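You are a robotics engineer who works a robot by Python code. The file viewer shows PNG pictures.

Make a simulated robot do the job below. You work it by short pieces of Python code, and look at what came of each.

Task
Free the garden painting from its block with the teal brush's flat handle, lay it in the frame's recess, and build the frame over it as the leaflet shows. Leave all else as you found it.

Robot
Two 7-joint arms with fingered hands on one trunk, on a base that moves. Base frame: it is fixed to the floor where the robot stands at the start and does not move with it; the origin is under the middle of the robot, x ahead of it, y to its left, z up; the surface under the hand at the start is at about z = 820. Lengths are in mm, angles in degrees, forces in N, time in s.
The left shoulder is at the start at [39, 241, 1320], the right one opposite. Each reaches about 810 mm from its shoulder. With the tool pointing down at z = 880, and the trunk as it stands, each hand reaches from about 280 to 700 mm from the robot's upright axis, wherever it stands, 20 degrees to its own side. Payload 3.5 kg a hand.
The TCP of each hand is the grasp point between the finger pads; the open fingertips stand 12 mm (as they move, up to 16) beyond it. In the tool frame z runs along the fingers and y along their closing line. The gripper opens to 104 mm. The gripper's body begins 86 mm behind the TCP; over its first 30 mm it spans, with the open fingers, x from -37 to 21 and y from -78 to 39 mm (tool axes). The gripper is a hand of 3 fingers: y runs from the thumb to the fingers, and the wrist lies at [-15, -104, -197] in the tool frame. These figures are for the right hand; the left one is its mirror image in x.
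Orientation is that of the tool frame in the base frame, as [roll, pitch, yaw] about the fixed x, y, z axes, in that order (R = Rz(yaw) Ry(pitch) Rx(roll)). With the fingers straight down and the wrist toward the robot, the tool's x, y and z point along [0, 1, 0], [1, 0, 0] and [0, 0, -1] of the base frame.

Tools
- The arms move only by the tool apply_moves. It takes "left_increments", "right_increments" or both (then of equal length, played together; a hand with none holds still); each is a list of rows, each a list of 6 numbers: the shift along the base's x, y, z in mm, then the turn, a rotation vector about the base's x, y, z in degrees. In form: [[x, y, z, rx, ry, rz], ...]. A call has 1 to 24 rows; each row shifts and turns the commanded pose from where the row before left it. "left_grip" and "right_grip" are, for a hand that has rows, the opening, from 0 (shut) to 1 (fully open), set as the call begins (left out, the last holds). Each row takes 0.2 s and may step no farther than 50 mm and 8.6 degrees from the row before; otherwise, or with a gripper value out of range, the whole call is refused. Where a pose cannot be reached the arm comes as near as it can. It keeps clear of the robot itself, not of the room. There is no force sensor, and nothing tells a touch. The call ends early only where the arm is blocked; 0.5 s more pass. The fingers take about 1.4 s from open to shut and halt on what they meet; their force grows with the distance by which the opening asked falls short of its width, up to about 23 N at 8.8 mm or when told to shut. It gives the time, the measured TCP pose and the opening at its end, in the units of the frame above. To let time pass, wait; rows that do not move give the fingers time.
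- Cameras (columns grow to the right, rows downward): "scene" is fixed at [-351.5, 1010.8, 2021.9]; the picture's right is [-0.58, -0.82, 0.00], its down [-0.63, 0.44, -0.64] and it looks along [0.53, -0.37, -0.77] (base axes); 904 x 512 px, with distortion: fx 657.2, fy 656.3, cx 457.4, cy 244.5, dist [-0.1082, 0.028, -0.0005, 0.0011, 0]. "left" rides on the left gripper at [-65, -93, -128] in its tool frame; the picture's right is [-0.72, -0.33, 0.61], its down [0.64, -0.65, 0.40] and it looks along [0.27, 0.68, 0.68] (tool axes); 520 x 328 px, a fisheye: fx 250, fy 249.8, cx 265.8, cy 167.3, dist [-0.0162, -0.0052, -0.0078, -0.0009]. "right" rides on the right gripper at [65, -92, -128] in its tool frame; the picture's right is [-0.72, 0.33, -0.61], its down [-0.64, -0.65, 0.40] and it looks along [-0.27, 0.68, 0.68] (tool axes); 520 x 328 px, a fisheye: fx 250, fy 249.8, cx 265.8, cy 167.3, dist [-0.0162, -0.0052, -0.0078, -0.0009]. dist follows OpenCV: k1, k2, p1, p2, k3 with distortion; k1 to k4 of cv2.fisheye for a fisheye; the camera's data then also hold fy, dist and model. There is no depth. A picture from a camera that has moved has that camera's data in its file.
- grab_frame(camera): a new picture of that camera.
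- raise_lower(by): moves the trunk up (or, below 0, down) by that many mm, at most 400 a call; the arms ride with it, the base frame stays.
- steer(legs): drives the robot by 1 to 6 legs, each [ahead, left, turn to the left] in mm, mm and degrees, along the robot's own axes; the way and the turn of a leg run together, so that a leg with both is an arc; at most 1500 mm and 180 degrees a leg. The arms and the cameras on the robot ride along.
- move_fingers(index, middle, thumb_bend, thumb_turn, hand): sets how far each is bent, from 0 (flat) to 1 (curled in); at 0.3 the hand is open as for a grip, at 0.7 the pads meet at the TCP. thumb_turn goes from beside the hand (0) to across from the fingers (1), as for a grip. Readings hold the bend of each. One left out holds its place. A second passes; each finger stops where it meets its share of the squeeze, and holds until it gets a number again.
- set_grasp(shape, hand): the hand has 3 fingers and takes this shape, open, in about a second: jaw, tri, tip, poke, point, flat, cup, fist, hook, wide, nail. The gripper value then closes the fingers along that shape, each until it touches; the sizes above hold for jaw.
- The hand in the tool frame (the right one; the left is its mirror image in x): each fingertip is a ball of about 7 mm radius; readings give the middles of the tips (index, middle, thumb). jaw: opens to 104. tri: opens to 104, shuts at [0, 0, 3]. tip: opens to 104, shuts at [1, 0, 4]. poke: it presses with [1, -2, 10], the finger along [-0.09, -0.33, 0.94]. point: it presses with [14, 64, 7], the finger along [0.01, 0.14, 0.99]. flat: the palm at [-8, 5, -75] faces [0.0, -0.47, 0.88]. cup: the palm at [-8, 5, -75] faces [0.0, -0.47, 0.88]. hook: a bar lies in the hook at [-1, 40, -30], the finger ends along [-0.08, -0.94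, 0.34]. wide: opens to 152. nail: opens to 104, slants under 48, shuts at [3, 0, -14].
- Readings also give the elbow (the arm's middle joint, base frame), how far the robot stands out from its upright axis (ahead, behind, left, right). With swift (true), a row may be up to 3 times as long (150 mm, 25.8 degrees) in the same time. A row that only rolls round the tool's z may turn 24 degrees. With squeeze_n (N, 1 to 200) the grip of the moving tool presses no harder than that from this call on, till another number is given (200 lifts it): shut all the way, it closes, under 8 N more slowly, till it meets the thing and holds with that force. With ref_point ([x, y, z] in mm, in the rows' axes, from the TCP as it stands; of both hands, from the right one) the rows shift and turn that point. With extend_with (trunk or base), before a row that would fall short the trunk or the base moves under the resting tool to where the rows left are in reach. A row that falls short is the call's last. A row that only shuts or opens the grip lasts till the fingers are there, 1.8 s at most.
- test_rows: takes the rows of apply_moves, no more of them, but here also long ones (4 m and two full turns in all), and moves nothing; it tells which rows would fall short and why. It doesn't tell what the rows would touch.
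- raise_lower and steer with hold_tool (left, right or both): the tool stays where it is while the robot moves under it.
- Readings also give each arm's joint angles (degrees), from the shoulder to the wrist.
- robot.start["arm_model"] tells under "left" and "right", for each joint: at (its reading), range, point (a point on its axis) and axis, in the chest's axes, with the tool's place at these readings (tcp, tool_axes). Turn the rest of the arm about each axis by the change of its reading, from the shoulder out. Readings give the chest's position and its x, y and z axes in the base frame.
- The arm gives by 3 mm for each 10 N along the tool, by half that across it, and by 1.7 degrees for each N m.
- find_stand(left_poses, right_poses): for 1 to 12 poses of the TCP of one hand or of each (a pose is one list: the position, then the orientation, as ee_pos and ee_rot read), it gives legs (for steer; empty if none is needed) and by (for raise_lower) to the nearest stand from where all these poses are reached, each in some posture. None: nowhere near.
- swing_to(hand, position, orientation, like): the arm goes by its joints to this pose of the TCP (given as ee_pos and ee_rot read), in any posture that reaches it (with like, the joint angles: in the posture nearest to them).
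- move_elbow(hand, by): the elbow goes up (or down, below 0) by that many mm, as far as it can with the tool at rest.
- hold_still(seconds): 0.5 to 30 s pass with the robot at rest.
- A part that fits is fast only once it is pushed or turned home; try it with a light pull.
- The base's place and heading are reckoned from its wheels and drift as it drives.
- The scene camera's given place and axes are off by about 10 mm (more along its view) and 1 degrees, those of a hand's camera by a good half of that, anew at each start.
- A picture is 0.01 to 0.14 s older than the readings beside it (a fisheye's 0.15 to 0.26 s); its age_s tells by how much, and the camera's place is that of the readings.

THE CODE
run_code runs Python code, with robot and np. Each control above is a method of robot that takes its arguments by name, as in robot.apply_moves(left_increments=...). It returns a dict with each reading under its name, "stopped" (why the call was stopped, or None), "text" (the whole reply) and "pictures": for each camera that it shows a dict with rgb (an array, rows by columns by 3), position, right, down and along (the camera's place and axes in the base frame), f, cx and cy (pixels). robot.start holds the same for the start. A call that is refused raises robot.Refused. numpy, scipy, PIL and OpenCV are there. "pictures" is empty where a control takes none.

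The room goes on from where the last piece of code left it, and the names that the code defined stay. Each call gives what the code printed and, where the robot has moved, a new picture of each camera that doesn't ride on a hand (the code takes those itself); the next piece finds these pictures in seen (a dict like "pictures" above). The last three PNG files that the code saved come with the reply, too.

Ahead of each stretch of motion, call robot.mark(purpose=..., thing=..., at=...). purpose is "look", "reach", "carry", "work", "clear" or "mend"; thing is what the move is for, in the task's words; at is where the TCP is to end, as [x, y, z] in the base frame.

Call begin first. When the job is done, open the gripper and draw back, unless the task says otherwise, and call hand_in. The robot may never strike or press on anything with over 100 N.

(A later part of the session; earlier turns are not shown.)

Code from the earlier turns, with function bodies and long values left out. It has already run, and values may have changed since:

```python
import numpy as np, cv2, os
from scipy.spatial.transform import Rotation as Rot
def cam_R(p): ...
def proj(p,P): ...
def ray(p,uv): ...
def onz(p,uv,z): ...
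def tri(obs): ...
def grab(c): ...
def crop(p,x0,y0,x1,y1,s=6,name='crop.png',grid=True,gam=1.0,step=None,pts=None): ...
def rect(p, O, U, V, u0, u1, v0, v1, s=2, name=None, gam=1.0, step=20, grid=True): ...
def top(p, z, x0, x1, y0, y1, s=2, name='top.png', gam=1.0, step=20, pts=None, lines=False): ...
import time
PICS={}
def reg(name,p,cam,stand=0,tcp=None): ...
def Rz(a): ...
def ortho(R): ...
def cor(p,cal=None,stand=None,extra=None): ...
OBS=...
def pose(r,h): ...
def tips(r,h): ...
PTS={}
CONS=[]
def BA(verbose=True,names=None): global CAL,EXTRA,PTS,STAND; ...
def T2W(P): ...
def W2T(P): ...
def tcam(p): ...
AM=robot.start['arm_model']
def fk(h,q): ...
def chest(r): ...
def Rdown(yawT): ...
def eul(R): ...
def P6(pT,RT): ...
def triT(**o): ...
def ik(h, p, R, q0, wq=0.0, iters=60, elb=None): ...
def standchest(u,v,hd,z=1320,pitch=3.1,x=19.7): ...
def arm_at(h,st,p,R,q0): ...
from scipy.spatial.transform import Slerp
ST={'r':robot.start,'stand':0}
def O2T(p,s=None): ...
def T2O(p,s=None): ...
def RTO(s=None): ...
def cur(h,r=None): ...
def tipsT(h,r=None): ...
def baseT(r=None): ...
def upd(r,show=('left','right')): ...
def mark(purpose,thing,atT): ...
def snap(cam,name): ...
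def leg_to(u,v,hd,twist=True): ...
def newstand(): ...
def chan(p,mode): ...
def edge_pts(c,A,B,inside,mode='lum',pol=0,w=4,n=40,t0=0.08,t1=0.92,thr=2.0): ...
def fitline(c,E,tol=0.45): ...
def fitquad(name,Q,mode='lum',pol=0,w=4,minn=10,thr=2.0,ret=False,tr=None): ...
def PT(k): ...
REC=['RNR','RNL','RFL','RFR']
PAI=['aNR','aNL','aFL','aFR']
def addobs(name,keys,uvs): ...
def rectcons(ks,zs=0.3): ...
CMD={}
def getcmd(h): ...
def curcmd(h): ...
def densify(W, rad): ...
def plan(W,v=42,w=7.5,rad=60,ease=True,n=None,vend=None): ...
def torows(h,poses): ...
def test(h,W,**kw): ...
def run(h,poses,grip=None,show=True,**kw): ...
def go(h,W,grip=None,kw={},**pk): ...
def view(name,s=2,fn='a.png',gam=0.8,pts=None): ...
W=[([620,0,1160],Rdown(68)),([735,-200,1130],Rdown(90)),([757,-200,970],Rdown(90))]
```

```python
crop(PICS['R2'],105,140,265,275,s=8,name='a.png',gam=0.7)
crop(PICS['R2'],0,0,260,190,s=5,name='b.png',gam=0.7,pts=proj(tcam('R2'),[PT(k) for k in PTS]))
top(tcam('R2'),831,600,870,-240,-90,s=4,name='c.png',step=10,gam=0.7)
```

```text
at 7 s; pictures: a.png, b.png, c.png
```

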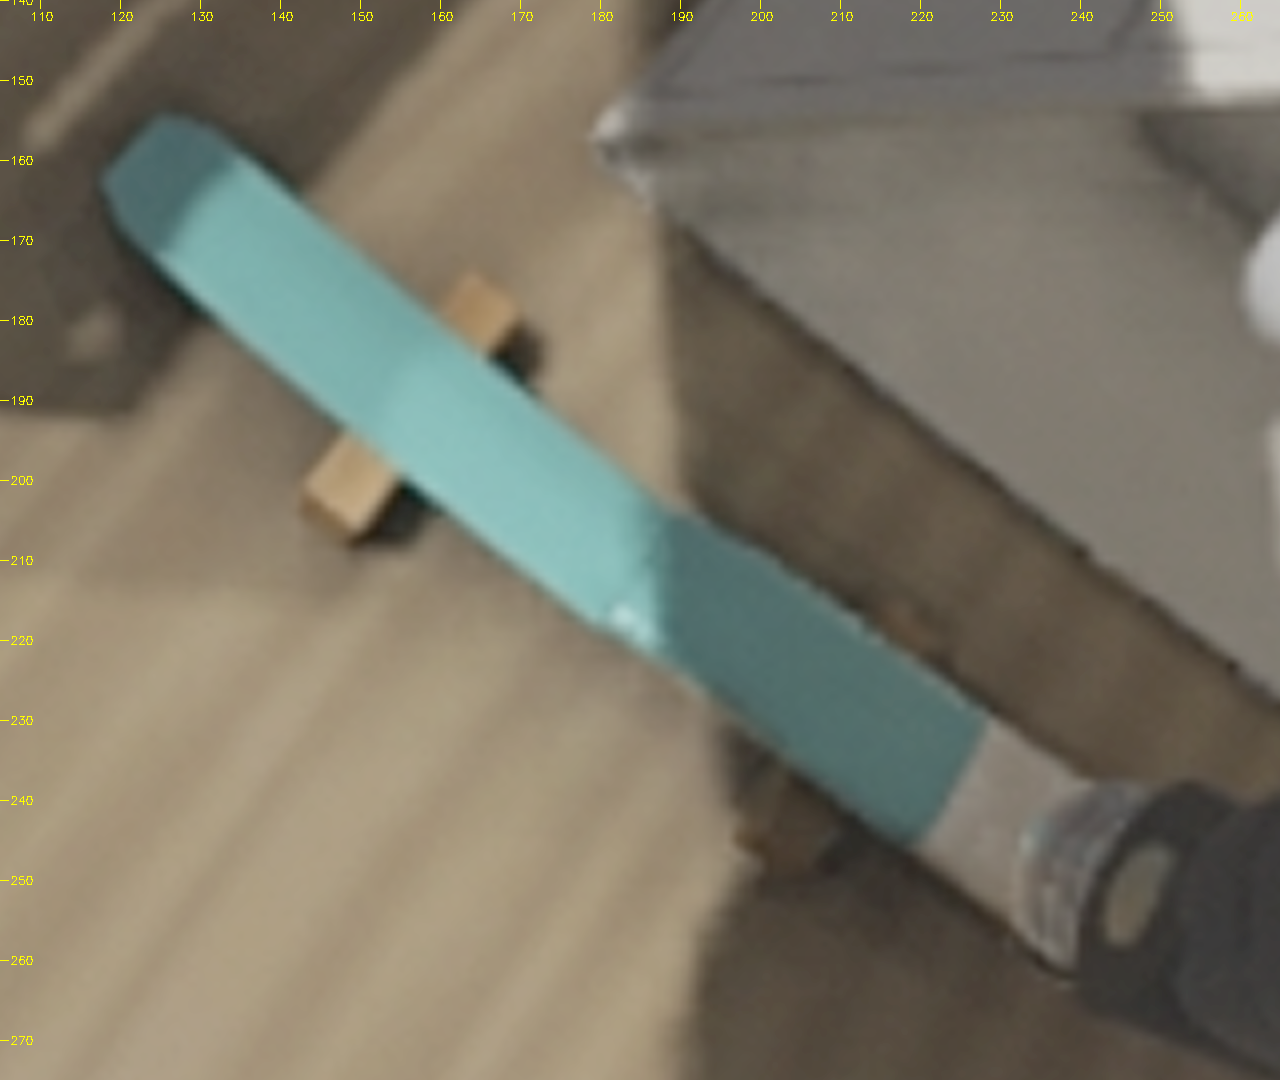

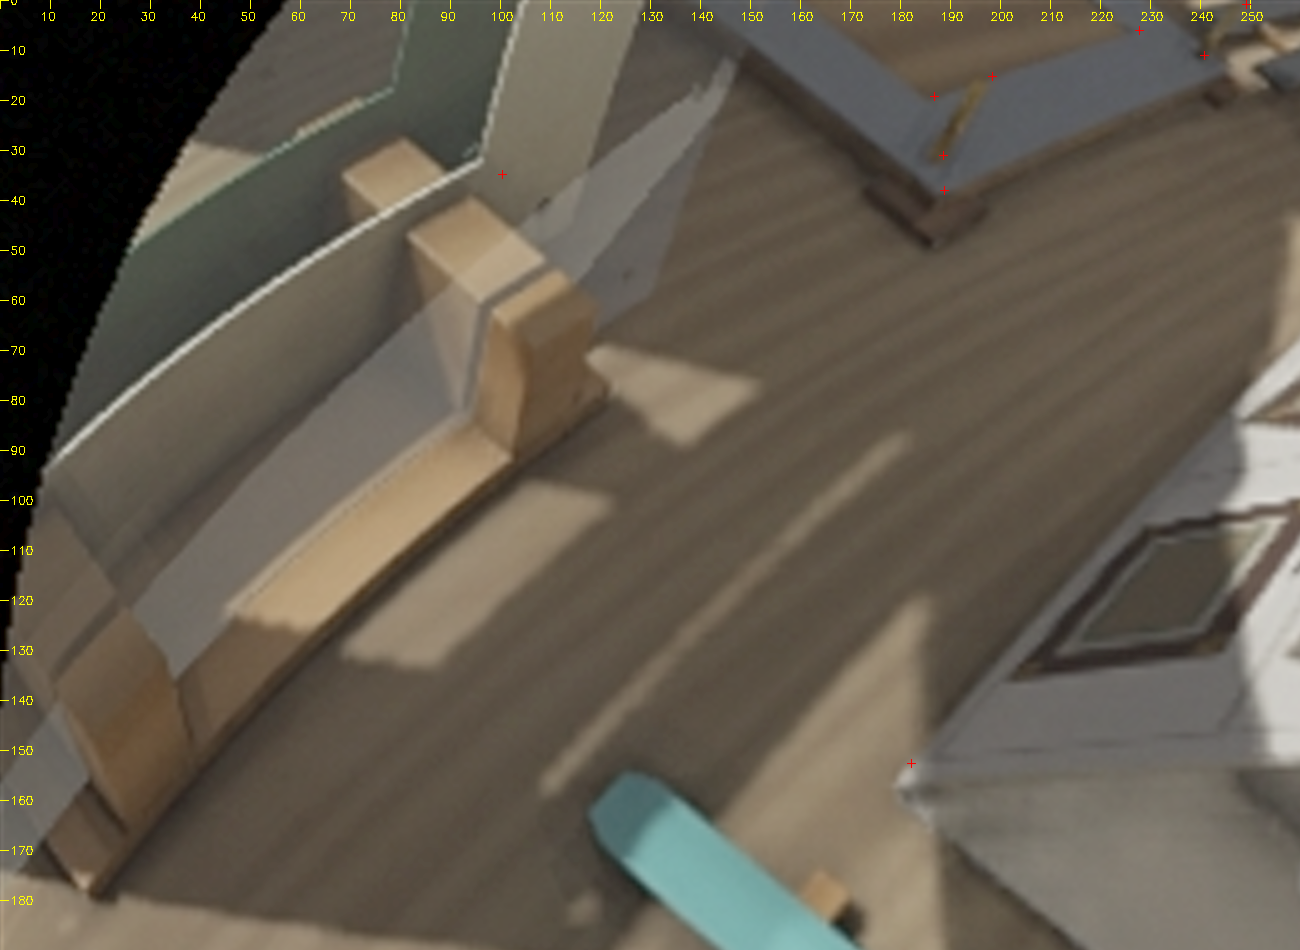

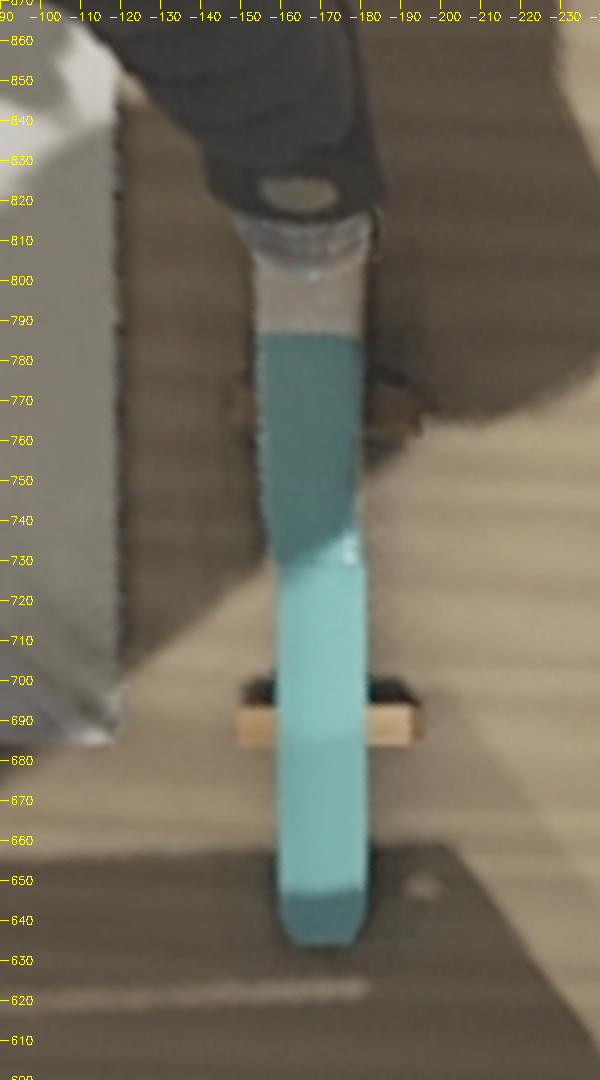

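```python
addobs('R2',['OFR','pFRb','pFRt','RFR'],[(187,39),(187,31.5),(196,16.5),(184.5,20)])
OBS['lfBR']['R2']=(179.7,156.5)
OBS['btip']={'S0':(539.5,138),'R0':(201,176.5),'L0':(380.5,29.5),'R2':(121.2,158.3)}
OBS['rest1L']={'S0':(519.3,134.5),'R0':(198,152.7),'L0':(359.5,32.5),'R2':(165,178.7)}
OBS['ferr']={'R0':(215,122.3),'R2':(225,237)}
sol=BA()
for k in ['btip','rest1L','ferr','lfBR','RFR','aNR']: print(k,PT(k).round(1))
print(cur('right'))
```

```text
big L0 gBL [-1. -0.]
cost 26.62032779221088 252 123
scene [-5.78  0.18  8.88  0.15  0.53  0.03]
left [ 3.06  1.21  8.3   0.32 -0.46 -0.68]
right [-2.21 -0.27  6.27  0.71  0.12 -0.12]
stand 1 [ 6.65  1.22 -1.7 ]
btip [ 635.9 -168.6  830.5]
rest1L [ 690.3 -150.1  828.8]
ferr [ 785.8 -167.4  838.9]
lfBR [ 686.8 -110.2  824.6]
RFR [504.4 128.8 830.8]
aNR [338.5 541.6 830.1]
(array([ 756.51917883, -198.90178684,  970.1       ]), array([[-9.99998336e-01, -1.82415416e-03, -2.23394456e-19],
       [-1.82415416e-03,  9.99998336e-01,  1.22464476e-16],
       [-3.08148791e-33,  1.22464680e-16, -1.00000000e+00]]))
at 7 s; pictures: none, as the robot has not moved
```

```python
go('right',[([748,-185,915],Rdown(90)),([745,-169,866],Rdown(90))],v=35)
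snap('right','R3'); 
crop(PICS['R3'],60,60,340,320,s=4,name='a.png',gam=0.7,pts=proj(tcam('R3'),np.vstack([tipsT('right'),[PT(k) for k in ['btip','rest1L','ferr','lfBR']]])))
top(tcam('R3'),829.5,600,870,-240,-90,s=4,name='b.png',step=10,gam=0.7)
print(tipsT('right'))
```

```text
right t 8.3 [ 745.1 -168.4  865. ] z [ 0.002  0.    -1.   ] y [-0.002  1.     0.   ] w 46.5 elb [ 529. -368. 1194.] q [36, 62, -55, 61, 119, -52, -84]
   err [ 0.1  0.6 -1. ] [ 0.  -0.1  0.1]
[[ 739.00062616 -138.07385071  860.98935959]
 [ 756.5014667  -138.34192693  860.81990314]
 [ 745.11173744 -199.46280524  861.4998308 ]]
at 8 s; pictures: scene, a.png, b.png
```

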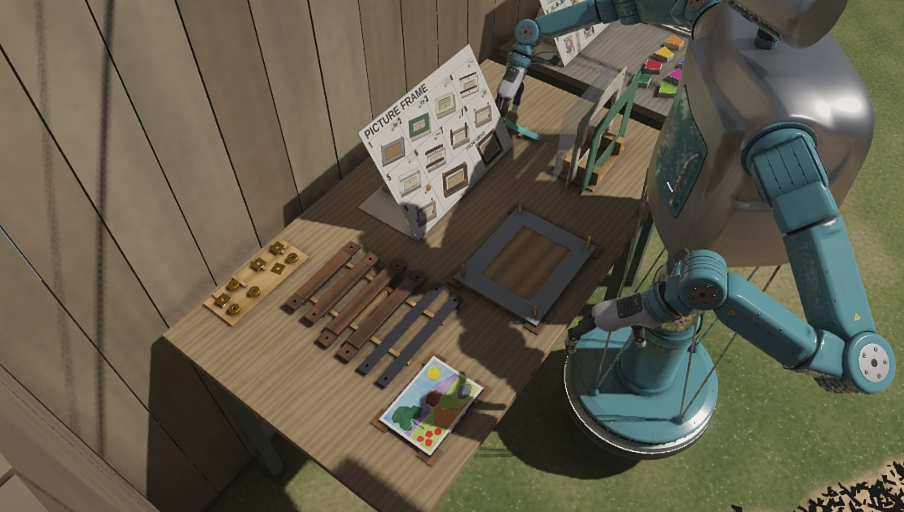

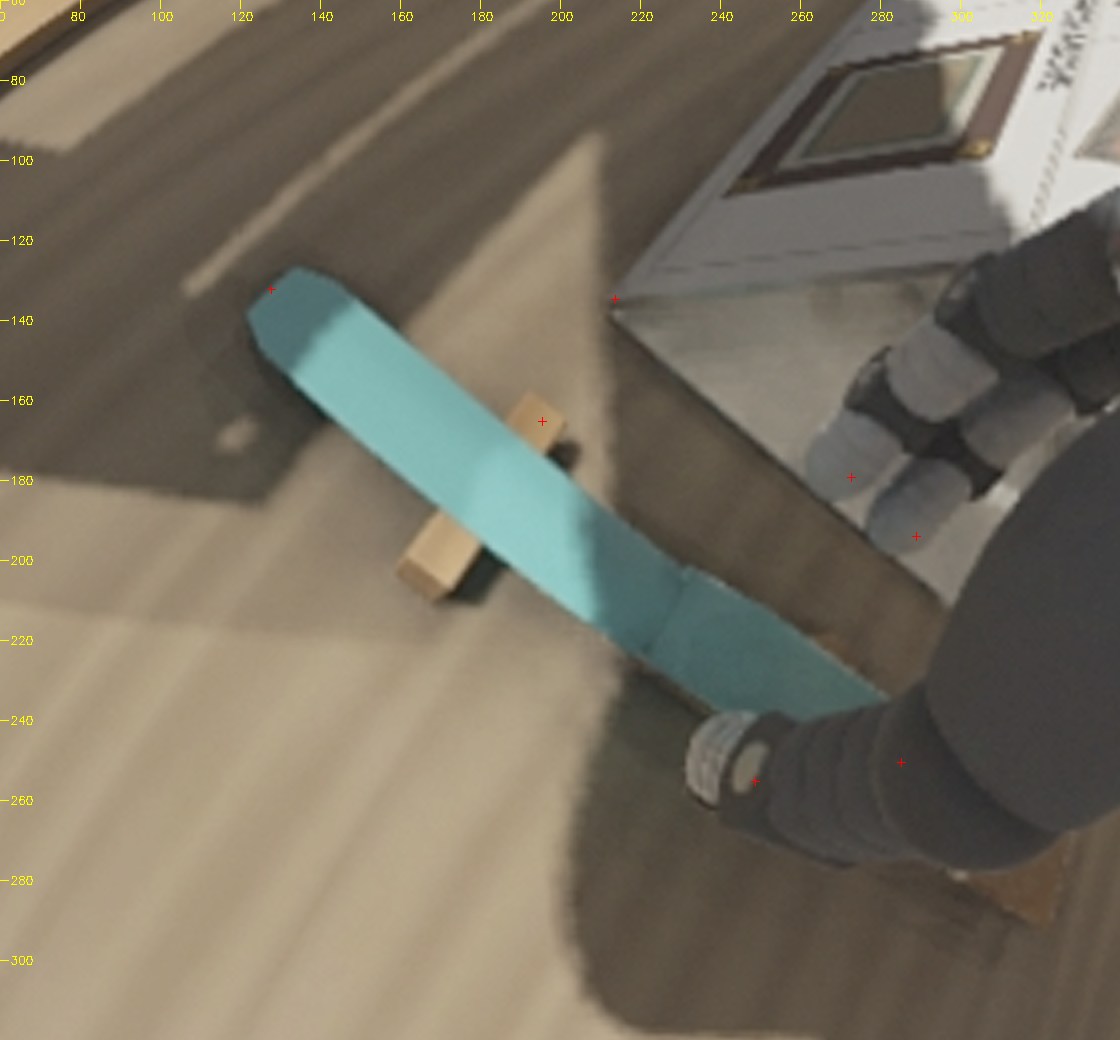

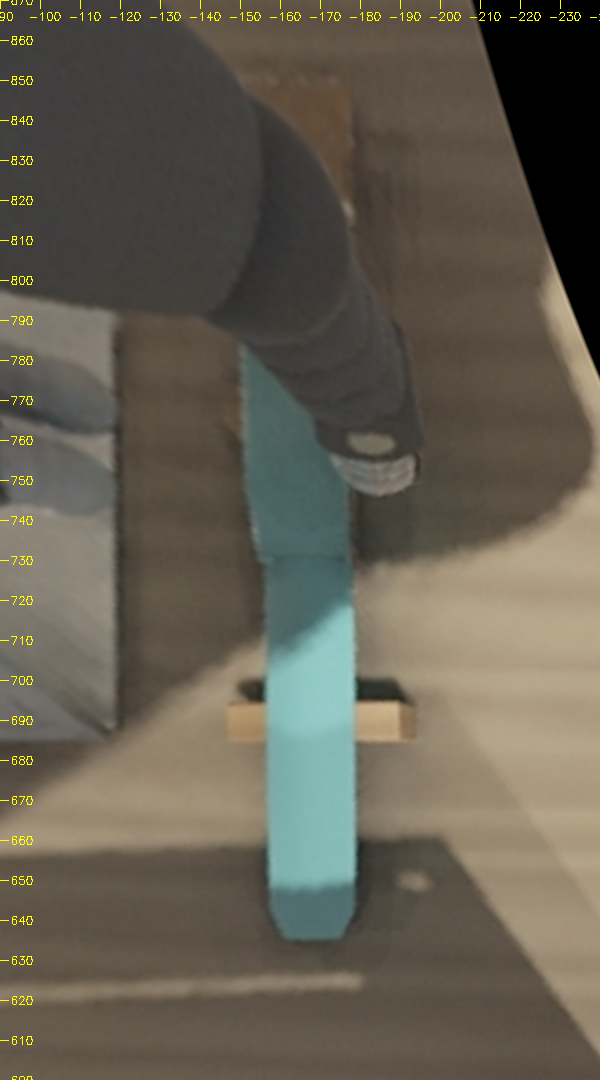

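```python
addobs('R3',['btip','rest1L'],[(127.7,132.3),(194.5,164.5)])
go('right',[([745.5,-167.9,837],Rdown(90))],v=14)
snap('right','R4')
p,R=curcmd('right'); r=run('right',[(p,R)],grip=0.0)
print(tipsT('right'),r['right_bend'])
snap('right','R5'); 
a=crop(PICS['R4'],100,90,340,290,s=4,name='a.png',gam=0.7)
b=crop(PICS['R5'],100,90,340,290,s=4,name='b.png',gam=0.7,pts=proj(tcam('R5'),tipsT('right')))
```

```text
right t 9.6 [ 744.7 -168.3  835.4] z [ 0.002  0.    -1.   ] y [-0.002  1.     0.   ] w 46.5 elb [ 531. -350. 1174.] q [36, 57, -54, 53, 119, -52, -89]
   err [-0.8 -0.4 -1.6] [ 0.  -0.1  0.1]
right t 11.3 [ 745.  -168.3  835.6] z [ 0.002  0.    -1.   ] y [-0.002  1.     0.   ] w 19.0 elb [ 531. -350. 1174.] q [36, 57, -54, 54, 119, -52, -89]
   err [-0.5 -0.4 -1.4] [ 0.  -0.1  0.1]
[[ 738.84520705 -154.9018373   831.38935989]
 [ 755.74230549 -154.17101318  832.31885457]
 [ 745.40621556 -189.58992673  832.70070255]] [0.65, 0.65, 0.6, 1.0]
at 11 s; pictures: scene, a.png, b.png
```

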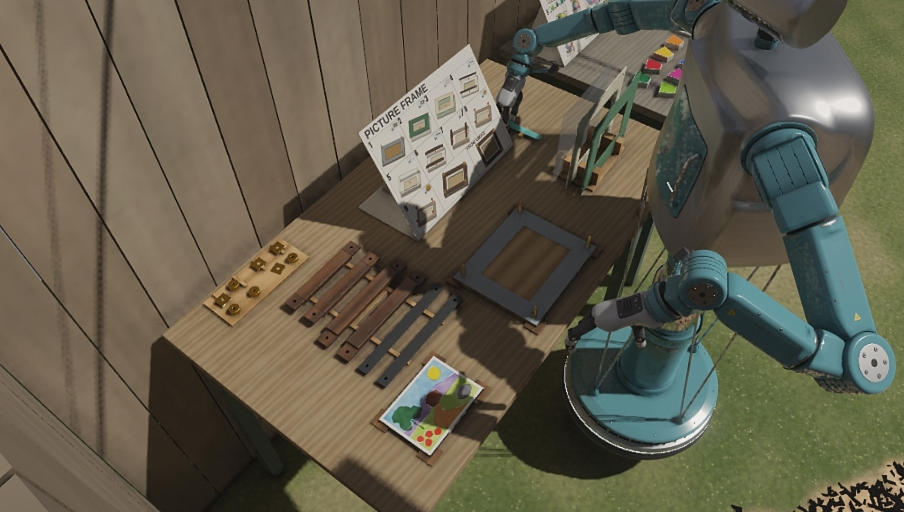

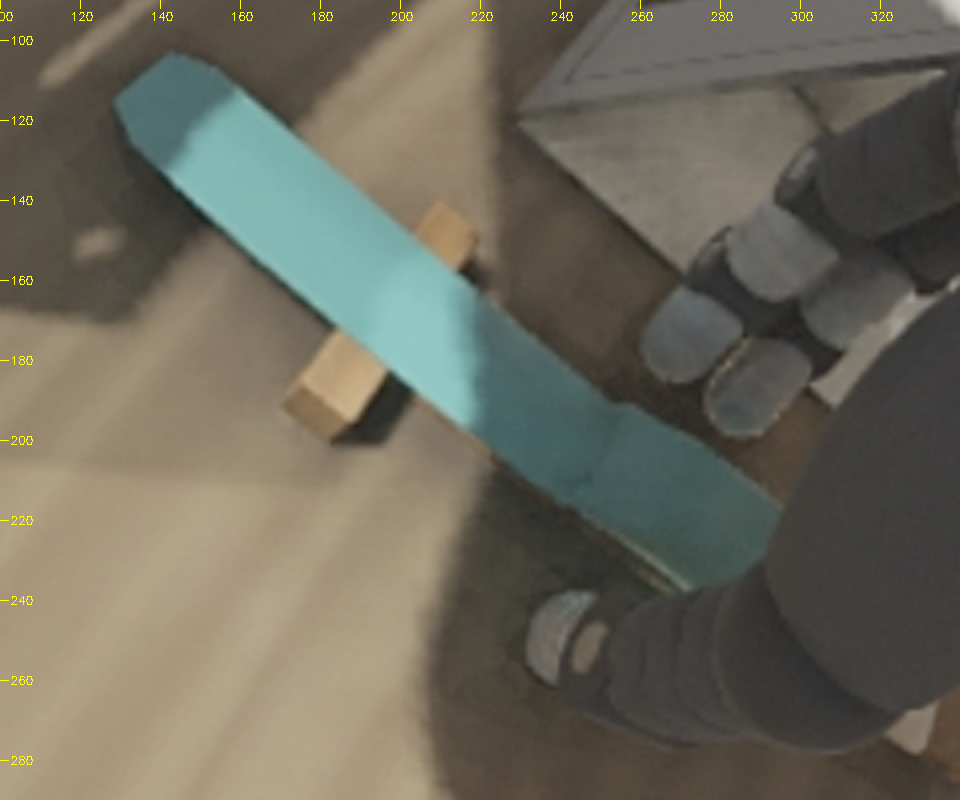

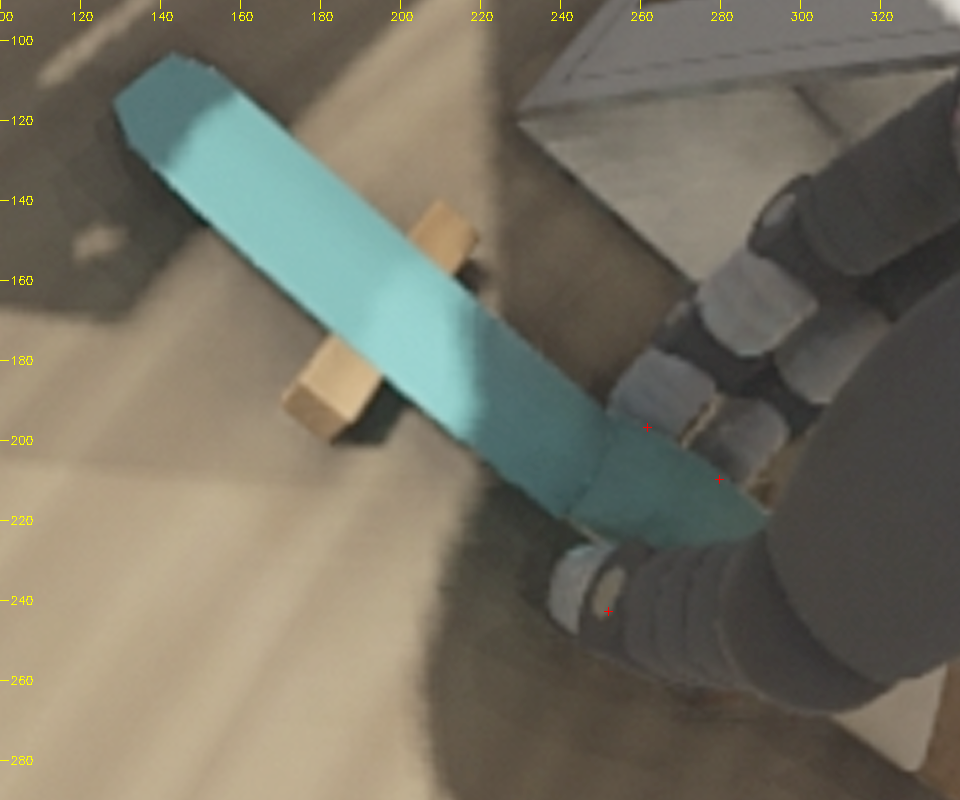

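```python
BRUSH_HOME=curcmd('right')
def ik_all(h,p,R,nsw=48):
    # analytic: shoulder and wrist are spherical. p,R in chest frame. returns list of q
    m=AM[h]; lo,hi=np.array(m['range']).T; q0=np.array(m['at']); A=np.array(m['axis']); A=A/np.linalg.norm(A,axis=1)[:,None]; Pn=np.array(m['point'])
    S=Pn[1]; E0=Pn[3]; W0=Pn[5]; T0=ortho(np.array(m['tool_axes']).T); wt=T0.T@(W0-np.array(m['tcp']))
    Wt=p+R@wt; d=np.linalg.norm(Wt-S)
    def rot(a,t): return Rot.from_rotvec(np.outer(np.atleast_1d(t),a)).as_matrix()
    ths=np.radians(np.linspace(lo[3],hi[3],143)-q0[3]); Ws=E0+rot(A[3],ths)@(W0-E0); ds=np.linalg.norm(Ws-S,axis=1)
    k=np.argmax(ds); ths=ths[k:]; ds=ds[k:]
    if d>ds[0] or d<ds[-1]: return np.zeros((0,7)),np.zeros((0,3))
    t4=np.interp(d,ds[::-1],ths[::-1]); R4=rot(A[3],t4)[0]; W1=E0+R4@(W0-E0)
    a=(W1-S)/np.linalg.norm(W1-S); b=(Wt-S)/d; ax=np.cross(a,b); Rb=rot(ax/np.linalg.norm(ax),np.arctan2(np.linalg.norm(ax),a@b))[0]
    Rs=rot(b,np.linspace(0,2*np.pi,nsw,endpoint=False))@Rb
    def dec(Rm,a1,a2,a3):
        v=Rm@a3; c=a1@a2; al=(c*(a2@a3)-v@a1)/(c*c-1); be=(c*(v@a1)-a2@a3)/(c*c-1); cr=np.cross(a1,a2)
        g=np.sqrt(np.maximum((1-al**2-be**2-2*al*be*c)/(cr@cr),0)); out=[]
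        def ang(w,u,v):
            u=u-np.outer(u@w,w); v=v-np.outer(v@w,w); return np.arctan2(np.cross(u,v)@w,(u*v).sum(1))
        for sg in(1,-1):
            z=np.outer(al,a1)+np.outer(be,a2)+sg*np.outer(g,cr)
            t2=ang(a2,np.tile(a3,(len(z),1)),z); t1=ang(a1,z,v)
            R3=np.transpose(rot(a1,t1)@rot(a2,t2),(0,2,1))@Rm
            out.append(np.c_[t1,t2,Rot.from_matrix(R3).as_rotvec()@a3])
        return out
    Rw=np.transpose(Rs@R4,(0,2,1))@R@T0.T
    Q=[];EL=[]; El=S+Rs@(E0-S)
    for s in dec(Rs,*A[:3]):
        for w in dec(Rw,*A[4:]):
            q=q0+np.degrees(np.c_[s,np.full(len(s),t4),w]); mid=(lo+hi)/2; q=(q-mid+180)%360-180+mid
            ok=((q>lo+3)&(q<hi-3)).all(1); Q.append(q[ok]); EL.append(El[ok])
    return np.vstack(Q),np.vstack(EL)
def torso_d(P):  # rough distance to the torso in chest frame
    x=np.maximum(np.abs(P[...,0])-70,0); y=np.maximum(np.abs(P[...,1])-100,0); z=np.maximum(np.maximum(P[...,2]-20,-340-P[...,2]),0)
    return np.sqrt(x*x+y*y+z*z)-65
def sols(h,st,p,R,zmin=900,nsw=48):
    cp,cR=standchest(*st); pc=cR.T@(np.array(p,float)-cp); Rc=cR.T@R
    Q,E=ik_all(h,pc,Rc,nsw)
    if not len(Q): return Q,E
    Wt=pc+Rc@np.array([-15 if h=='right' else 15,-104,-197])
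    ok=np.ones(len(Q),bool)
    for t in(0,.33,.66,1): ok&=torso_d(E*(1-t)+Wt*t)>55
    S=np.array(AM[h]['point'][1]); ok&=torso_d(E*.6+S*.4)>45
    ok&=torso_d(pc)>40
    Ew=E@cR.T+cp; ok&=Ew[:,2]>zmin
    return Q[ok],Ew[ok]
def chain(h,st,poses,q0=None,step=28,**k):
    prev=None if q0 is None else np.array([q0],float); cnt=[]; lo,hi=np.array(AM[h]['range']).T
    for i,(p,R) in enumerate(poses):
        Q,E=sols(h,st,p,R,**k)
        if len(Q) and prev is not None: Q=Q[(np.abs(Q[:,None]-prev[None]).max(2)<step).any(1)]
        if not len(Q): return i,cnt
        prev=Q; cnt.append(len(Q))
    return len(poses),cnt
Q,E=sols('right',tuple(baseT()),*cur('right')); print(Q[np.argmin(np.abs(Q-ST['r']['right_joint angles']).max(1))].round(1),ST['r']['right_joint angles'],len(Q))
def blade_pose(u,v,phi,z=835,L=110):
    d=np.array([np.cos(np.radians(phi)),np.sin(np.radians(phi)),0]); return np.array([u,v,z])-L*d,Rdown(phi-90)
def interp_keys(K,n=None):
    out=[]
    for a,b in zip(K[:-1],K[1:]):
        a=np.array(a,float);b=np.array(b,float); m=int(max(np.abs(b-a)[2]/12,np.linalg.norm((b-a)[:2])/35,1)+.99)
        out+=[a+(b-a)*t for t in np.arange(m)/m]
    return out+[np.array(K[-1],float)]
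K=[(355,700,45),(355,560,45),(355,560,90),(445,560,90),(445,560,135),(445,700,135),(445,700,225),(355,700,225)]
ps=[blade_pose(*k) for k in interp_keys(K)]; print(len(ps))
t=time.time(); res=[]
for u in(-100,-40,20,80,130):
    for v in range(350,901,75):
        for hd in(-30,0,30,60):
            n,c=chain('right',(u,v,hd),ps)
            res.append((n,min(c) if c else 0,u,v,hd))
res.sort(reverse=True); print(res[:15],time.time()-t)
```

```text
[ 33.9  58.  -52.8  54.9 119.2 -51.9 -89.1] [35.6, 57.4, -54.1, 53.5, 119.4, -52.4, -89.3] 65
31
[(31, 10, -40, 800, 30), (31, 7, -40, 875, 30), (31, 5, -100, 650, 60), (31, 4, 20, 875, 30), (31, 3, -100, 800, 60), (31, 1, -100, 725, 60), (26, 12, -100, 575, 60), (23, 17, 20, 875, 0), (23, 17, -100, 725, 30), (23, 13, -100, 800, 30), (23, 11, -100, 875, 30), (23, 11, -100, 650, 30), (22, 9, -100, 575, 30), (21, 18, -40, 800, 0), (21, 17, -40, 725, 0)] 1.7923049926757812
at 11 s; pictures: none, as the robot has not moved
```

```python
print(onz(tcam('L1'),[(298,200),(294,250),(285,320)],0).round(0))
print(onz(tcam('L1'),[(350,229)],0).round(0))
print(onz(tcam('S1'),[(150,508),(230,490),(275,473)],0).round(0))
top(tcam('L1'),0,-600,1000,200,1500,s=0.7,name='a.png',step=100,gam=0.6)
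crop(PICS['S1'],0,300,400,511,s=3,name='b.png',gam=0.55)
```

```text
[[ 548. 1119.    0.]
 [ 250. 1110.    0.]
 [-156. 1107.    0.]]
[[362. 786.   0.]]
[[1162. 1127.    0.]
 [1002.  933.    0.]
 [ 927.  807.    0.]]
at 11 s; pictures: a.png, b.png
```

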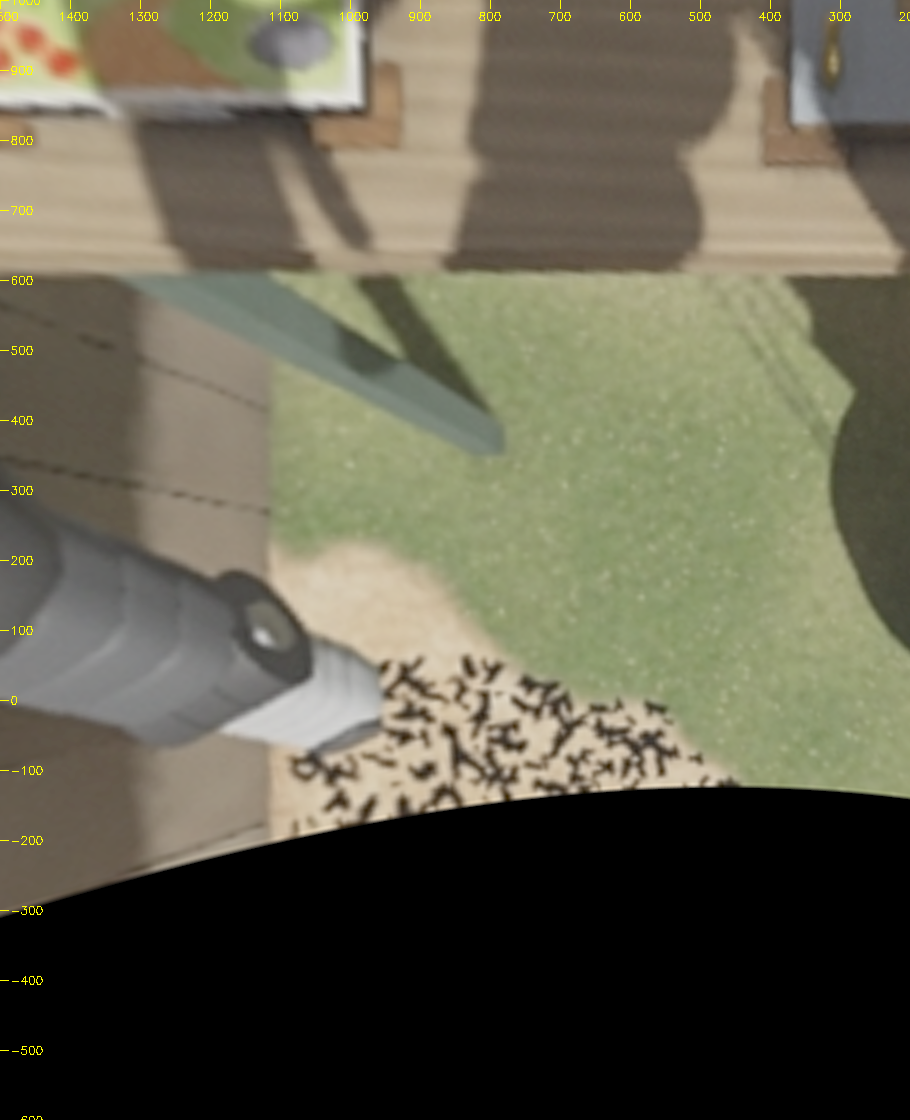

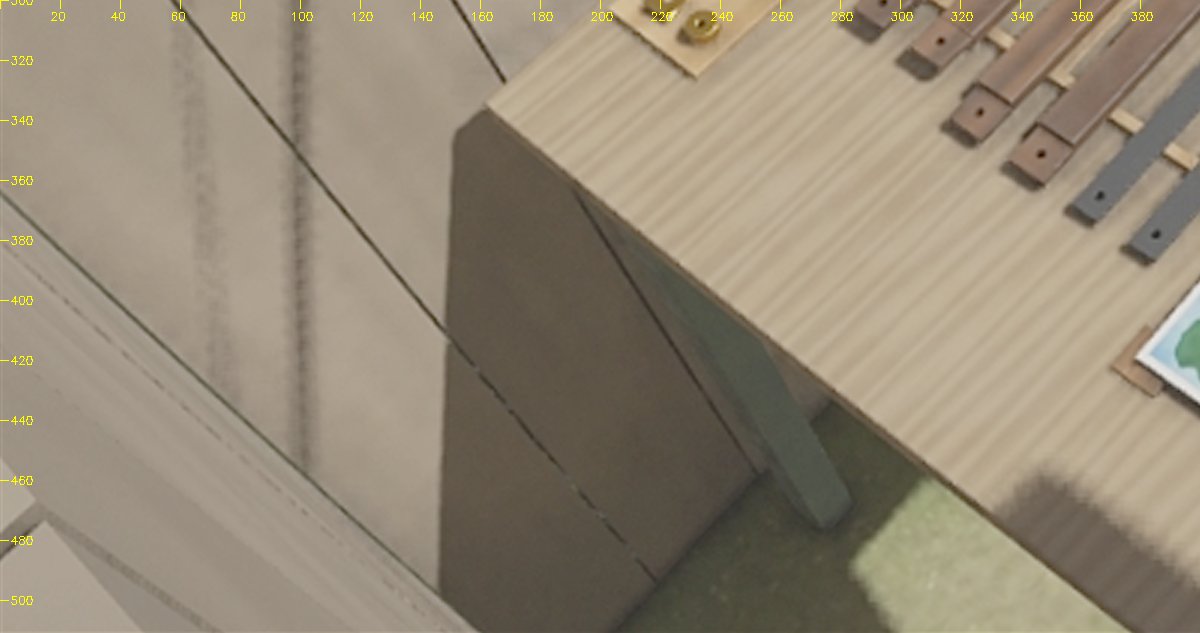

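```python
def scan(K,us,vs,hs,zs=(1320,),h='right',top_=12):
    ps=[blade_pose(*k) for k in interp_keys(K)]; res=[]
    for z in zs:
      for u in us:
        for v in vs:
            for hd in hs:
                n,c=chain(h,(u,v,hd,z),ps); res.append((n,min(c) if c else 0,u,v,hd,z))
    res.sort(reverse=True); print(len(ps),res[:top_])
K=[(350,705,55),(350,555,55),(350,555,90),(450,555,120),(450,705,120),(450,705,205),(350,705,205)]
scan(K,(-100,-60,-20,20,60,100),range(400,751,50),(-15,0,15,30,45,60))
K=[(350,705,40),(350,555,40),(350,555,90),(450,555,130),(450,705,130)]
scan(K,(-100,-60,-20,20,60,100),range(400,751,50),(-15,0,15,30,45,60))
K=[(450,705,130),(450,705,215),(350,705,215)]
scan(K,(-100,-60,-20,20,60,100),range(400,751,50),(-15,0,15,30,45,60))
```

```text
28 [(28, 12, -60, 650, 45, 1320), (28, 7, -100, 600, 60, 1320), (28, 6, -60, 700, 45, 1320), (28, 6, -60, 650, 60, 1320), (28, 6, -60, 600, 60, 1320), (28, 4, -60, 750, 45, 1320), (28, 3, -100, 650, 60, 1320), (28, 2, -100, 750, 60, 1320), (28, 2, -100, 700, 60, 1320), (24, 13, -100, 550, 60, 1320), (24, 8, -100, 700, 45, 1320), (24, 7, -100, 750, 45, 1320)]
20 [(20, 18, -60, 750, 0, 1320), (20, 18, -100, 700, 15, 1320), (20, 17, -100, 750, 30, 1320), (20, 17, -100, 750, 15, 1320), (20, 15, -60, 700, 0, 1320), (20, 15, -60, 650, 0, 1320), (20, 14, -60, 600, 0, 1320), (20, 12, -100, 650, 15, 1320), (20, 12, -100, 600, 15, 1320), (20, 12, -100, 550, 15, 1320), (20, 11, -20, 750, 0, 1320), (20, 11, -60, 750, 30, 1320)]
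12 [(12, 54, -60, 750, 45, 1320), (12, 54, -100, 700, 60, 1320), (12, 54, -100, 650, 60, 1320), (12, 52, -60, 700, 45, 1320), (12, 51, -20, 750, 45, 1320), (12, 51, -60, 700, 60, 1320), (12, 51, -60, 650, 60, 1320), (12, 48, -100, 750, 60, 1320), (12, 46, -20, 750, 30, 1320), (12, 45, -60, 750, 60, 1320), (12, 45, -60, 600, 60, 1320), (12, 43, -20, 750, 60, 1320)]
at 11 s; pictures: none, as the robot has not moved
```

```python
def Rpitch(yaw,pit,roll=0): # tool down pitched up (fingers forward) by pit, then yawed
    return Rz(yaw)@Rot.from_euler('x',roll,degrees=True).as_matrix()@Rot.from_euler('y',-pit,degrees=True).as_matrix()@Rdown(0)
print(Rpitch(0,50)[:,2])
K=[(315,630,45),(350,650,45),(350,705,50),(350,555,55),(350,555,90),(450,555,125),(450,705,125),(450,705,205),(350,705,205)]
ps=[blade_pose(*k) for k in interp_keys(K)]; res=[]
for z in (1320,1250,1180):
  for u in (-140,-110,-80,-50,-20):
    for v in range(550,751,50):
        for hd in (15,25,35,45,55):
            n,c=chain('right',(u,v,hd,z),ps)
            nl=len(sols('left',(u,v,hd,z),[350,745,872],Rpitch(-30,50))[0])
            res.append((n,min(c) if c else 0,nl,u,v,hd,z))
res.sort(reverse=True); print(len(ps)); 
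for x in res[:30]: print(x)
```

```text
[ 0.76604444  0.         -0.64278761]
31
(31, 11, 18, -50, 750, 35, 1320)
(31, 8, 0, -80, 700, 45, 1320)
(31, 6, 0, -80, 750, 45, 1320)
(31, 4, 0, -50, 750, 45, 1320)
(31, 4, 0, -110, 700, 55, 1320)
(31, 3, 0, -110, 750, 55, 1320)
(31, 2, 0, -80, 750, 55, 1320)
(31, 2, 0, -80, 700, 55, 1320)
(27, 12, 0, -110, 600, 55, 1320)
(27, 7, 0, -110, 650, 55, 1320)
(26, 17, 24, -50, 750, 25, 1320)
(26, 17, 22, -80, 700, 35, 1320)
(26, 15, 0, -110, 650, 45, 1320)
(26, 12, 20, -80, 750, 35, 1320)
(26, 9, 0, -110, 700, 45, 1320)
(26, 9, 0, -140, 650, 55, 1320)
(26, 8, 27, -110, 700, 35, 1250)
(26, 7, 13, -140, 650, 45, 1250)
(26, 7, 0, -110, 750, 45, 1320)
(26, 6, 0, -140, 700, 55, 1320)
(26, 5, 0, -140, 750, 55, 1320)
(25, 18, 24, -80, 750, 25, 1320)
(25, 16, 28, -110, 750, 25, 1250)
(25, 16, 16, -110, 700, 35, 1320)
(25, 16, 0, -140, 650, 45, 1320)
(25, 14, 28, -80, 750, 15, 1250)
(25, 14, 25, -80, 700, 25, 1320)
(25, 14, 25, -140, 700, 35, 1250)
(25, 14, 18, -140, 750, 35, 1250)
(25, 13, 0, -110, 750, 35, 1320)
at 11 s; pictures: none, as the robot has not moved
```

```python
K=[(315,630,40),(350,650,40),(350,705,50),(350,555,55),(350,555,90),(450,555,125),(450,705,125)]
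ps=[blade_pose(*k) for k in interp_keys(K)]; res=[]
for z in (1320,1250):
  for u in (-140,-110,-80,-50):
    for v in range(500,651,50):
        for hd in (-15,-5,5,15,25,35):
            n,c=chain('right',(u,v,hd,z),ps)
            nl=len(sols('left',(u,v,hd,z),[350,745,872],Rpitch(-30,50))[0])
            res.append((n,min(c) if c else 0,nl,u,v,hd,z))
res.sort(reverse=True); print(len(ps)); 
for x in res[:20]: print(x)
st=(-80,600,5)
for k in K:
    Q,E=sols('right',st,*blade_pose(*k)); print(k,len(Q),Q[len(Q)//2].round(0) if len(Q) else None, E.min(0).round(0),E.max(0).round(0))
Q,E=sols('left',st,[350,745,872],Rpitch(-30,50)); print(np.c_[Q,E].round(0)[::3])
```

```text
21
(21, 18, 30, -140, 650, 15, 1320)
(21, 16, 31, -140, 600, 15, 1320)
(21, 16, 23, -140, 650, 25, 1320)
(21, 15, 14, -140, 650, 35, 1320)
(21, 13, 54, -140, 500, 25, 1320)
(21, 13, 34, -50, 650, -5, 1320)
(21, 12, 35, -80, 650, -5, 1250)
(21, 12, 34, -80, 650, 5, 1320)
(21, 12, 33, -110, 650, 15, 1320)
(21, 11, 37, -110, 600, 5, 1250)
(21, 11, 37, -140, 550, 15, 1250)
(21, 11, 36, -50, 600, -5, 1320)
(21, 11, 36, -110, 550, 5, 1250)
(21, 11, 33, -110, 550, 15, 1320)
(21, 11, 33, -140, 550, 25, 1320)
(21, 11, 32, -110, 600, 15, 1320)
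(21, 10, 36, -50, 550, 5, 1320)
(21, 10, 35, -80, 600, 5, 1320)
(21, 10, 35, -80, 550, 15, 1320)
(21, 10, 35, -110, 650, 5, 1250)
(315, 630, 40) 10 [  73.   -3. -131.   97. -125.   94.   -7.] [ 209.  370. 1120.] [ 254.  462. 1232.]
(350, 650, 40) 17 [  83.  -15. -142.   89. -110.   78.   -7.] [ 178.  376. 1090.] [ 253.  481. 1247.]
(350, 705, 50) 23 [  58.   -1. -110.   83.   33. -100.  143.] [ 101.  402. 1045.] [ 244.  497. 1241.]
(350, 555, 55) 24 [  68.   25. -122.  108.   27.  -92.  147.] [ -18.  244. 1018.] [ 271.  338. 1237.]
(350, 555, 90) 18 [ -2.   7. -14. 106.  -8. -64.  23.] [ -25.  190. 1016.] [ 257.  360. 1254.]
(450, 555, 125) 40 [  79.   22. -133.   56.   99.   -6.   11.] [ 160.  269. 1075.] [ 267.  463. 1241.]
(450, 705, 125) 34 [  70.    2. -115.   38.   78.  -20.   23.] [ 179.  393. 1112.] [ 258.  475. 1212.]
[[-7.000e+00  1.100e+01 -1.200e+01  8.600e+01  1.260e+02 -2.600e+01
  -1.210e+02 -9.000e+01  8.940e+02  1.022e+03]
 [ 1.000e+01  3.600e+01 -5.400e+01  8.600e+01 -1.290e+02 -2.500e+01
   1.610e+02 -2.600e+01  1.005e+03  1.065e+03]
 [ 2.800e+01  4.100e+01 -8.200e+01  8.600e+01 -1.020e+02 -3.900e+01
   1.480e+02  2.900e+01  1.030e+03  1.098e+03]
 [ 4.700e+01  4.000e+01 -1.120e+02  8.600e+01 -8.500e+01 -5.500e+01
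   1.470e+02  8.900e+01  1.029e+03  1.133e+03]
 [ 6.200e+01  3.100e+01 -1.380e+02  8.600e+01 -7.100e+01 -7.100e+01
   1.510e+02  1.450e+02  1.001e+03  1.163e+03]
 [-8.000e+00  6.000e+00 -7.000e+00  8.600e+01  1.150e+02 -3.100e+01
  -1.150e+02 -9.300e+01  8.710e+02  1.019e+03]
 [-4.000e+00  2.100e+01 -2.500e+01  8.600e+01 -2.400e+01  1.900e+01
   3.800e+01 -7.800e+01  9.370e+02  1.031e+03]
 [ 6.000e+00  3.300e+01 -4.600e+01  8.600e+01  3.600e+01  2.100e+01
  -9.000e+00 -4.200e+01  9.910e+02  1.055e+03]
 [ 2.200e+01  4.000e+01 -7.200e+01  8.600e+01  7.100e+01  3.400e+01
  -2.900e+01  1.000e+01  1.025e+03  1.087e+03]
 [ 4.100e+01  4.100e+01 -1.020e+02  8.600e+01  9.000e+01  5.000e+01
  -3.300e+01  6.900e+01  1.032e+03  1.122e+03]
 [ 5.800e+01  3.500e+01 -1.300e+02  8.600e+01  1.040e+02  6.600e+01
  -3.100e+01  1.270e+02  1.013e+03  1.154e+03]
 [-8.000e+00  1.000e+00 -1.000e+00  8.600e+01 -7.300e+01  3.600e+01
   6.900e+01 -9.300e+01  8.480e+02  1.018e+03]]
at 11 s; pictures: none, as the robot has not moved
```

```python
def chainb(h,st,poses,sg=-1,step=28,**k):
    prev=None; cnt=[]; L=[]
    for i,(p,R) in enumerate(poses):
        Q,E=sols(h,st,p,R,**k)
        if len(Q) and prev is None: Q=Q[Q[:,5]*sg>0]
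        if len(Q) and prev is not None: Q=Q[(np.abs(Q[:,None]-prev[None]).max(2)<step).any(1)]
        if not len(Q): return i,cnt,L
        prev=Q; cnt.append(len(Q)); L.append(Q)
    return len(poses),cnt,L
for phi in (30,40,50):
  K=[(315,630,phi),(350,650,phi),(350,705,55),(350,555,55),(350,555,90),(450,555,125),(450,705,125)]
  ps=[blade_pose(*k) for k in interp_keys(K)]; res=[]
  for z in (1320,):
    for u in (-170,-140,-110,-80,-50):
      for v in range(450,601,50):
        for hd in (-15,-5,5,15,25,35):
            n,c,L=chainb('right',(u,v,hd,z),ps)
            nl=len(sols('left',(u,v,hd,z),[350,745,872],Rpitch(-30,50))[0])
            res.append((n,min(c) if c else 0,nl,u,v,hd,z))
  res.sort(reverse=True); print(phi,len(ps),res[:8])
```

```text
30 22 [(22, 2, 49, -170, 550, 25, 1320), (22, 2, 36, -50, 600, -5, 1320), (22, 2, 31, -140, 600, 15, 1320), (22, 2, 29, -170, 600, 25, 1320), (22, 1, 65, -110, 450, 25, 1320), (22, 1, 54, -140, 500, 25, 1320), (22, 1, 35, -80, 600, 5, 1320), (22, 1, 33, -110, 550, 15, 1320)]
40 21 [(21, 7, 31, -140, 600, 15, 1320), (21, 7, 29, -170, 600, 25, 1320), (21, 6, 49, -170, 550, 25, 1320), (21, 4, 65, -110, 450, 25, 1320), (21, 4, 54, -140, 500, 25, 1320), (21, 4, 36, -50, 600, -5, 1320), (21, 4, 0, -170, 600, 35, 1320), (21, 3, 36, -50, 550, 5, 1320)]
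50 21 [(21, 15, 49, -170, 550, 25, 1320), (21, 15, 29, -170, 600, 25, 1320), (21, 14, 31, -140, 600, 15, 1320), (21, 14, 0, -170, 600, 35, 1320), (21, 13, 26, -140, 600, 25, 1320), (21, 12, 32, -110, 600, 15, 1320), (21, 11, 35, -80, 600, 5, 1320), (21, 10, 36, -50, 600, -5, 1320)]
at 11 s; pictures: none, as the robot has not moved
```

```python
def run2(pl,pr,gl=None,gr=None,testonly=False,**kw):
    n=max(len(pl),len(pr)); pl=pl+[pl[-1]]*(n-len(pl)); pr=pr+[pr[-1]]*(n-len(pr))
    if testonly:
        k=int(np.ceil(n/24)); a=pl[::-1][::k][::-1]; b=pr[::-1][::k][::-1]
        print(n,robot.test_rows(left_increments=torows('left',a)[0],right_increments=torows('right',b)[0])['text']); return
    while pl:
        k=len(pl) if len(pl)<=24 else int(np.ceil(len(pl)/np.ceil(len(pl)/24)))
        rl,el=torows('left',pl[:k]); rr,er=torows('right',pr[:k]); a=dict(left_increments=rl,right_increments=rr)
        if gl is not None: a['left_grip']=float(gl)
        if gr is not None: a['right_grip']=float(gr)
        r=robot.apply_moves(**a,**kw); ST['r']=r; CMD['left']=(*el,ST['stand']); CMD['right']=(*er,ST['stand']); pl=pl[k:];pr=pr[k:]; gl=gr=None
        es=[pose(r,h)[0]-CMD[h][0] for h in('left','right')]
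        if r.get('stopped') or max(np.linalg.norm(e) for e in es)>8:
            upd(r); print('!! err',np.round(es,1),r['text'][:300])
            if r.get('stopped'): CMD.clear()
            return r
    upd(r); print('   err',[(RTO().T@e).round(1) for e in es]); return r
def pl_(h,W,**pk): return plan([curcmd(h)]+[(np.array(a,float),b) for a,b in W],**pk)
def rebase(p,R,stB):  # pose at stand stB -> same robot-relative pose at the present stand
    b=baseT(); Q=Rz(b[2]-stB[2]); return Q@(np.array(p,float)-[stB[0],stB[1],0])+[b[0],b[1],0],Q@R
B1=(-160,550,22)
pr,Rr=rebase(*blade_pose(300,620,55,z=1110),B1); plf,Rl=rebase([290,780,1000],Rpitch(-30,50),B1); print(pr,plf)
WR=[([745,-172,870],Rdown(90)),([740,-195,960],Rdown(90)),([700,-190,1125],Rdown(80)),([600,-60,1130],Rdown(25)),(pr,Rr)]
PR=pl_('right',WR,v=40,w=8,rad=50); PL=pl_('left',[(plf,Rl)],n=len(PR))
run2(PL,PR,testonly=True)
```

```text
[ 523.00214131   29.60007737 1110.        ] [ 516.66827071  285.20165382 1000.        ]
21 right hand would fall short: row 16 (row 16: joint 4 at its end (1 is at the shoulder); short by 23.0 mm and 8.0 degrees; another posture of the arm reaches the last pose; with extend_with the robot looks for a place from which the rows are in reach)
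left fingertips at the last pose, as now bent (base frame): [[413.0, 448.0, 1042.0], [413.0, 465.0, 1042.0], [337.0, 448.0, 953.0]]
right fingertips at the last pose, as now bent (base frame): [[483.0, 220.0, 1105.0], [484.0, 203.0, 1105.0], [449.0, 215.0, 1106.0]]
at 11 s; pictures: scene
```

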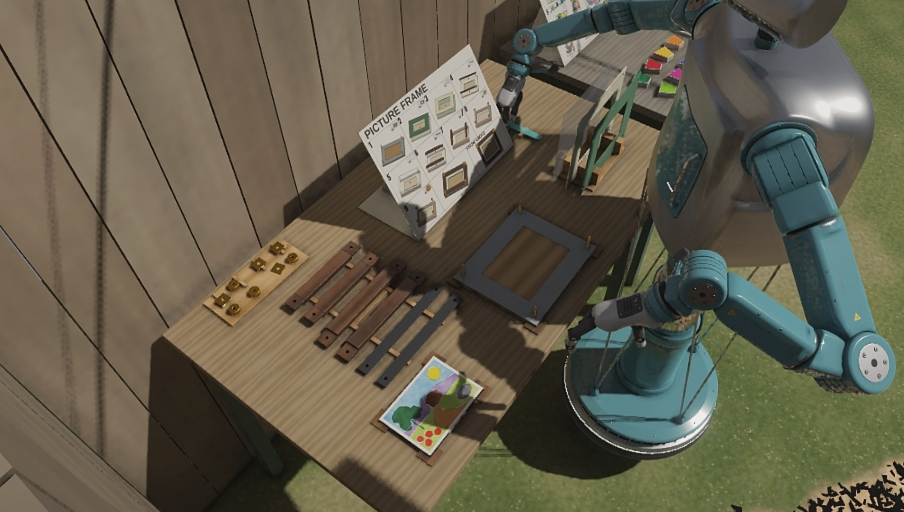

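```python
WR=[([745,-172,870],Rdown(90)),([740,-195,960],Rdown(90)),([705,-185,1120],Rdown(80)),([600,60,1110],Rdown(35))]
PR=pl_('right',WR,v=40,w=8,rad=50); PL=pl_('left',[([500,340,1000],Rl)],n=len(PR))
run2(PL,PR,testonly=True)
for p,R in PR: print(p.round(0),(p+R@[110,0,6]).round(0),(p+R@[-105,0,0]).round(0))
```

```text
15 every row is in reach
left fingertips at the last pose, as now bent (base frame): [[377.0, 493.0, 1042.0], [377.0, 510.0, 1042.0], [301.0, 493.0, 953.0]]
right fingertips at the last pose, as now bent (base frame): [[533.0, 285.0, 1105.0], [548.0, 276.0, 1105.0], [519.0, 253.0, 1106.0]]
[ 745. -170.  856.] [ 635. -170.  850.] [ 850. -170.  856.]
[ 744. -178.  894.] [ 634. -178.  888.] [ 849. -178.  894.]
[ 741. -187.  932.] [ 631. -187.  926.] [ 846. -187.  932.]
[ 737. -192.  970.] [ 627. -192.  964.] [ 842. -193.  970.]
[ 729. -192. 1009.] [ 620. -186. 1003.] [ 834. -198. 1009.]
[ 721. -190. 1047.] [ 612. -179. 1041.] [ 826. -199. 1047.]
[ 712. -186. 1084.] [ 603. -171. 1078.] [ 816. -201. 1084.]
[ 699. -168. 1112.] [ 591. -146. 1106.] [ 802. -188. 1112.]
[ 684. -137. 1118.] [ 580. -101. 1112.] [ 784. -171. 1118.]
[ 669. -101. 1117.] [ 570.  -54. 1111.] [ 764. -146. 1117.]
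[ 654.  -65. 1115.] [ 560.   -7. 1109.] [ 743. -121. 1115.]
[ 638.  -29. 1114.] [ 552.   39. 1108.] [ 720.  -95. 1114.]
[ 623.    6. 1112.] [ 545.   84. 1106.] [ 697.  -68. 1112.]
[ 608.   42. 1111.] [ 540.  128. 1105.] [ 673.  -40. 1111.]
[ 600.   60. 1110.] [ 537.  150. 1104.] [ 660.  -26. 1110.]
at 11 s; pictures: scene
```

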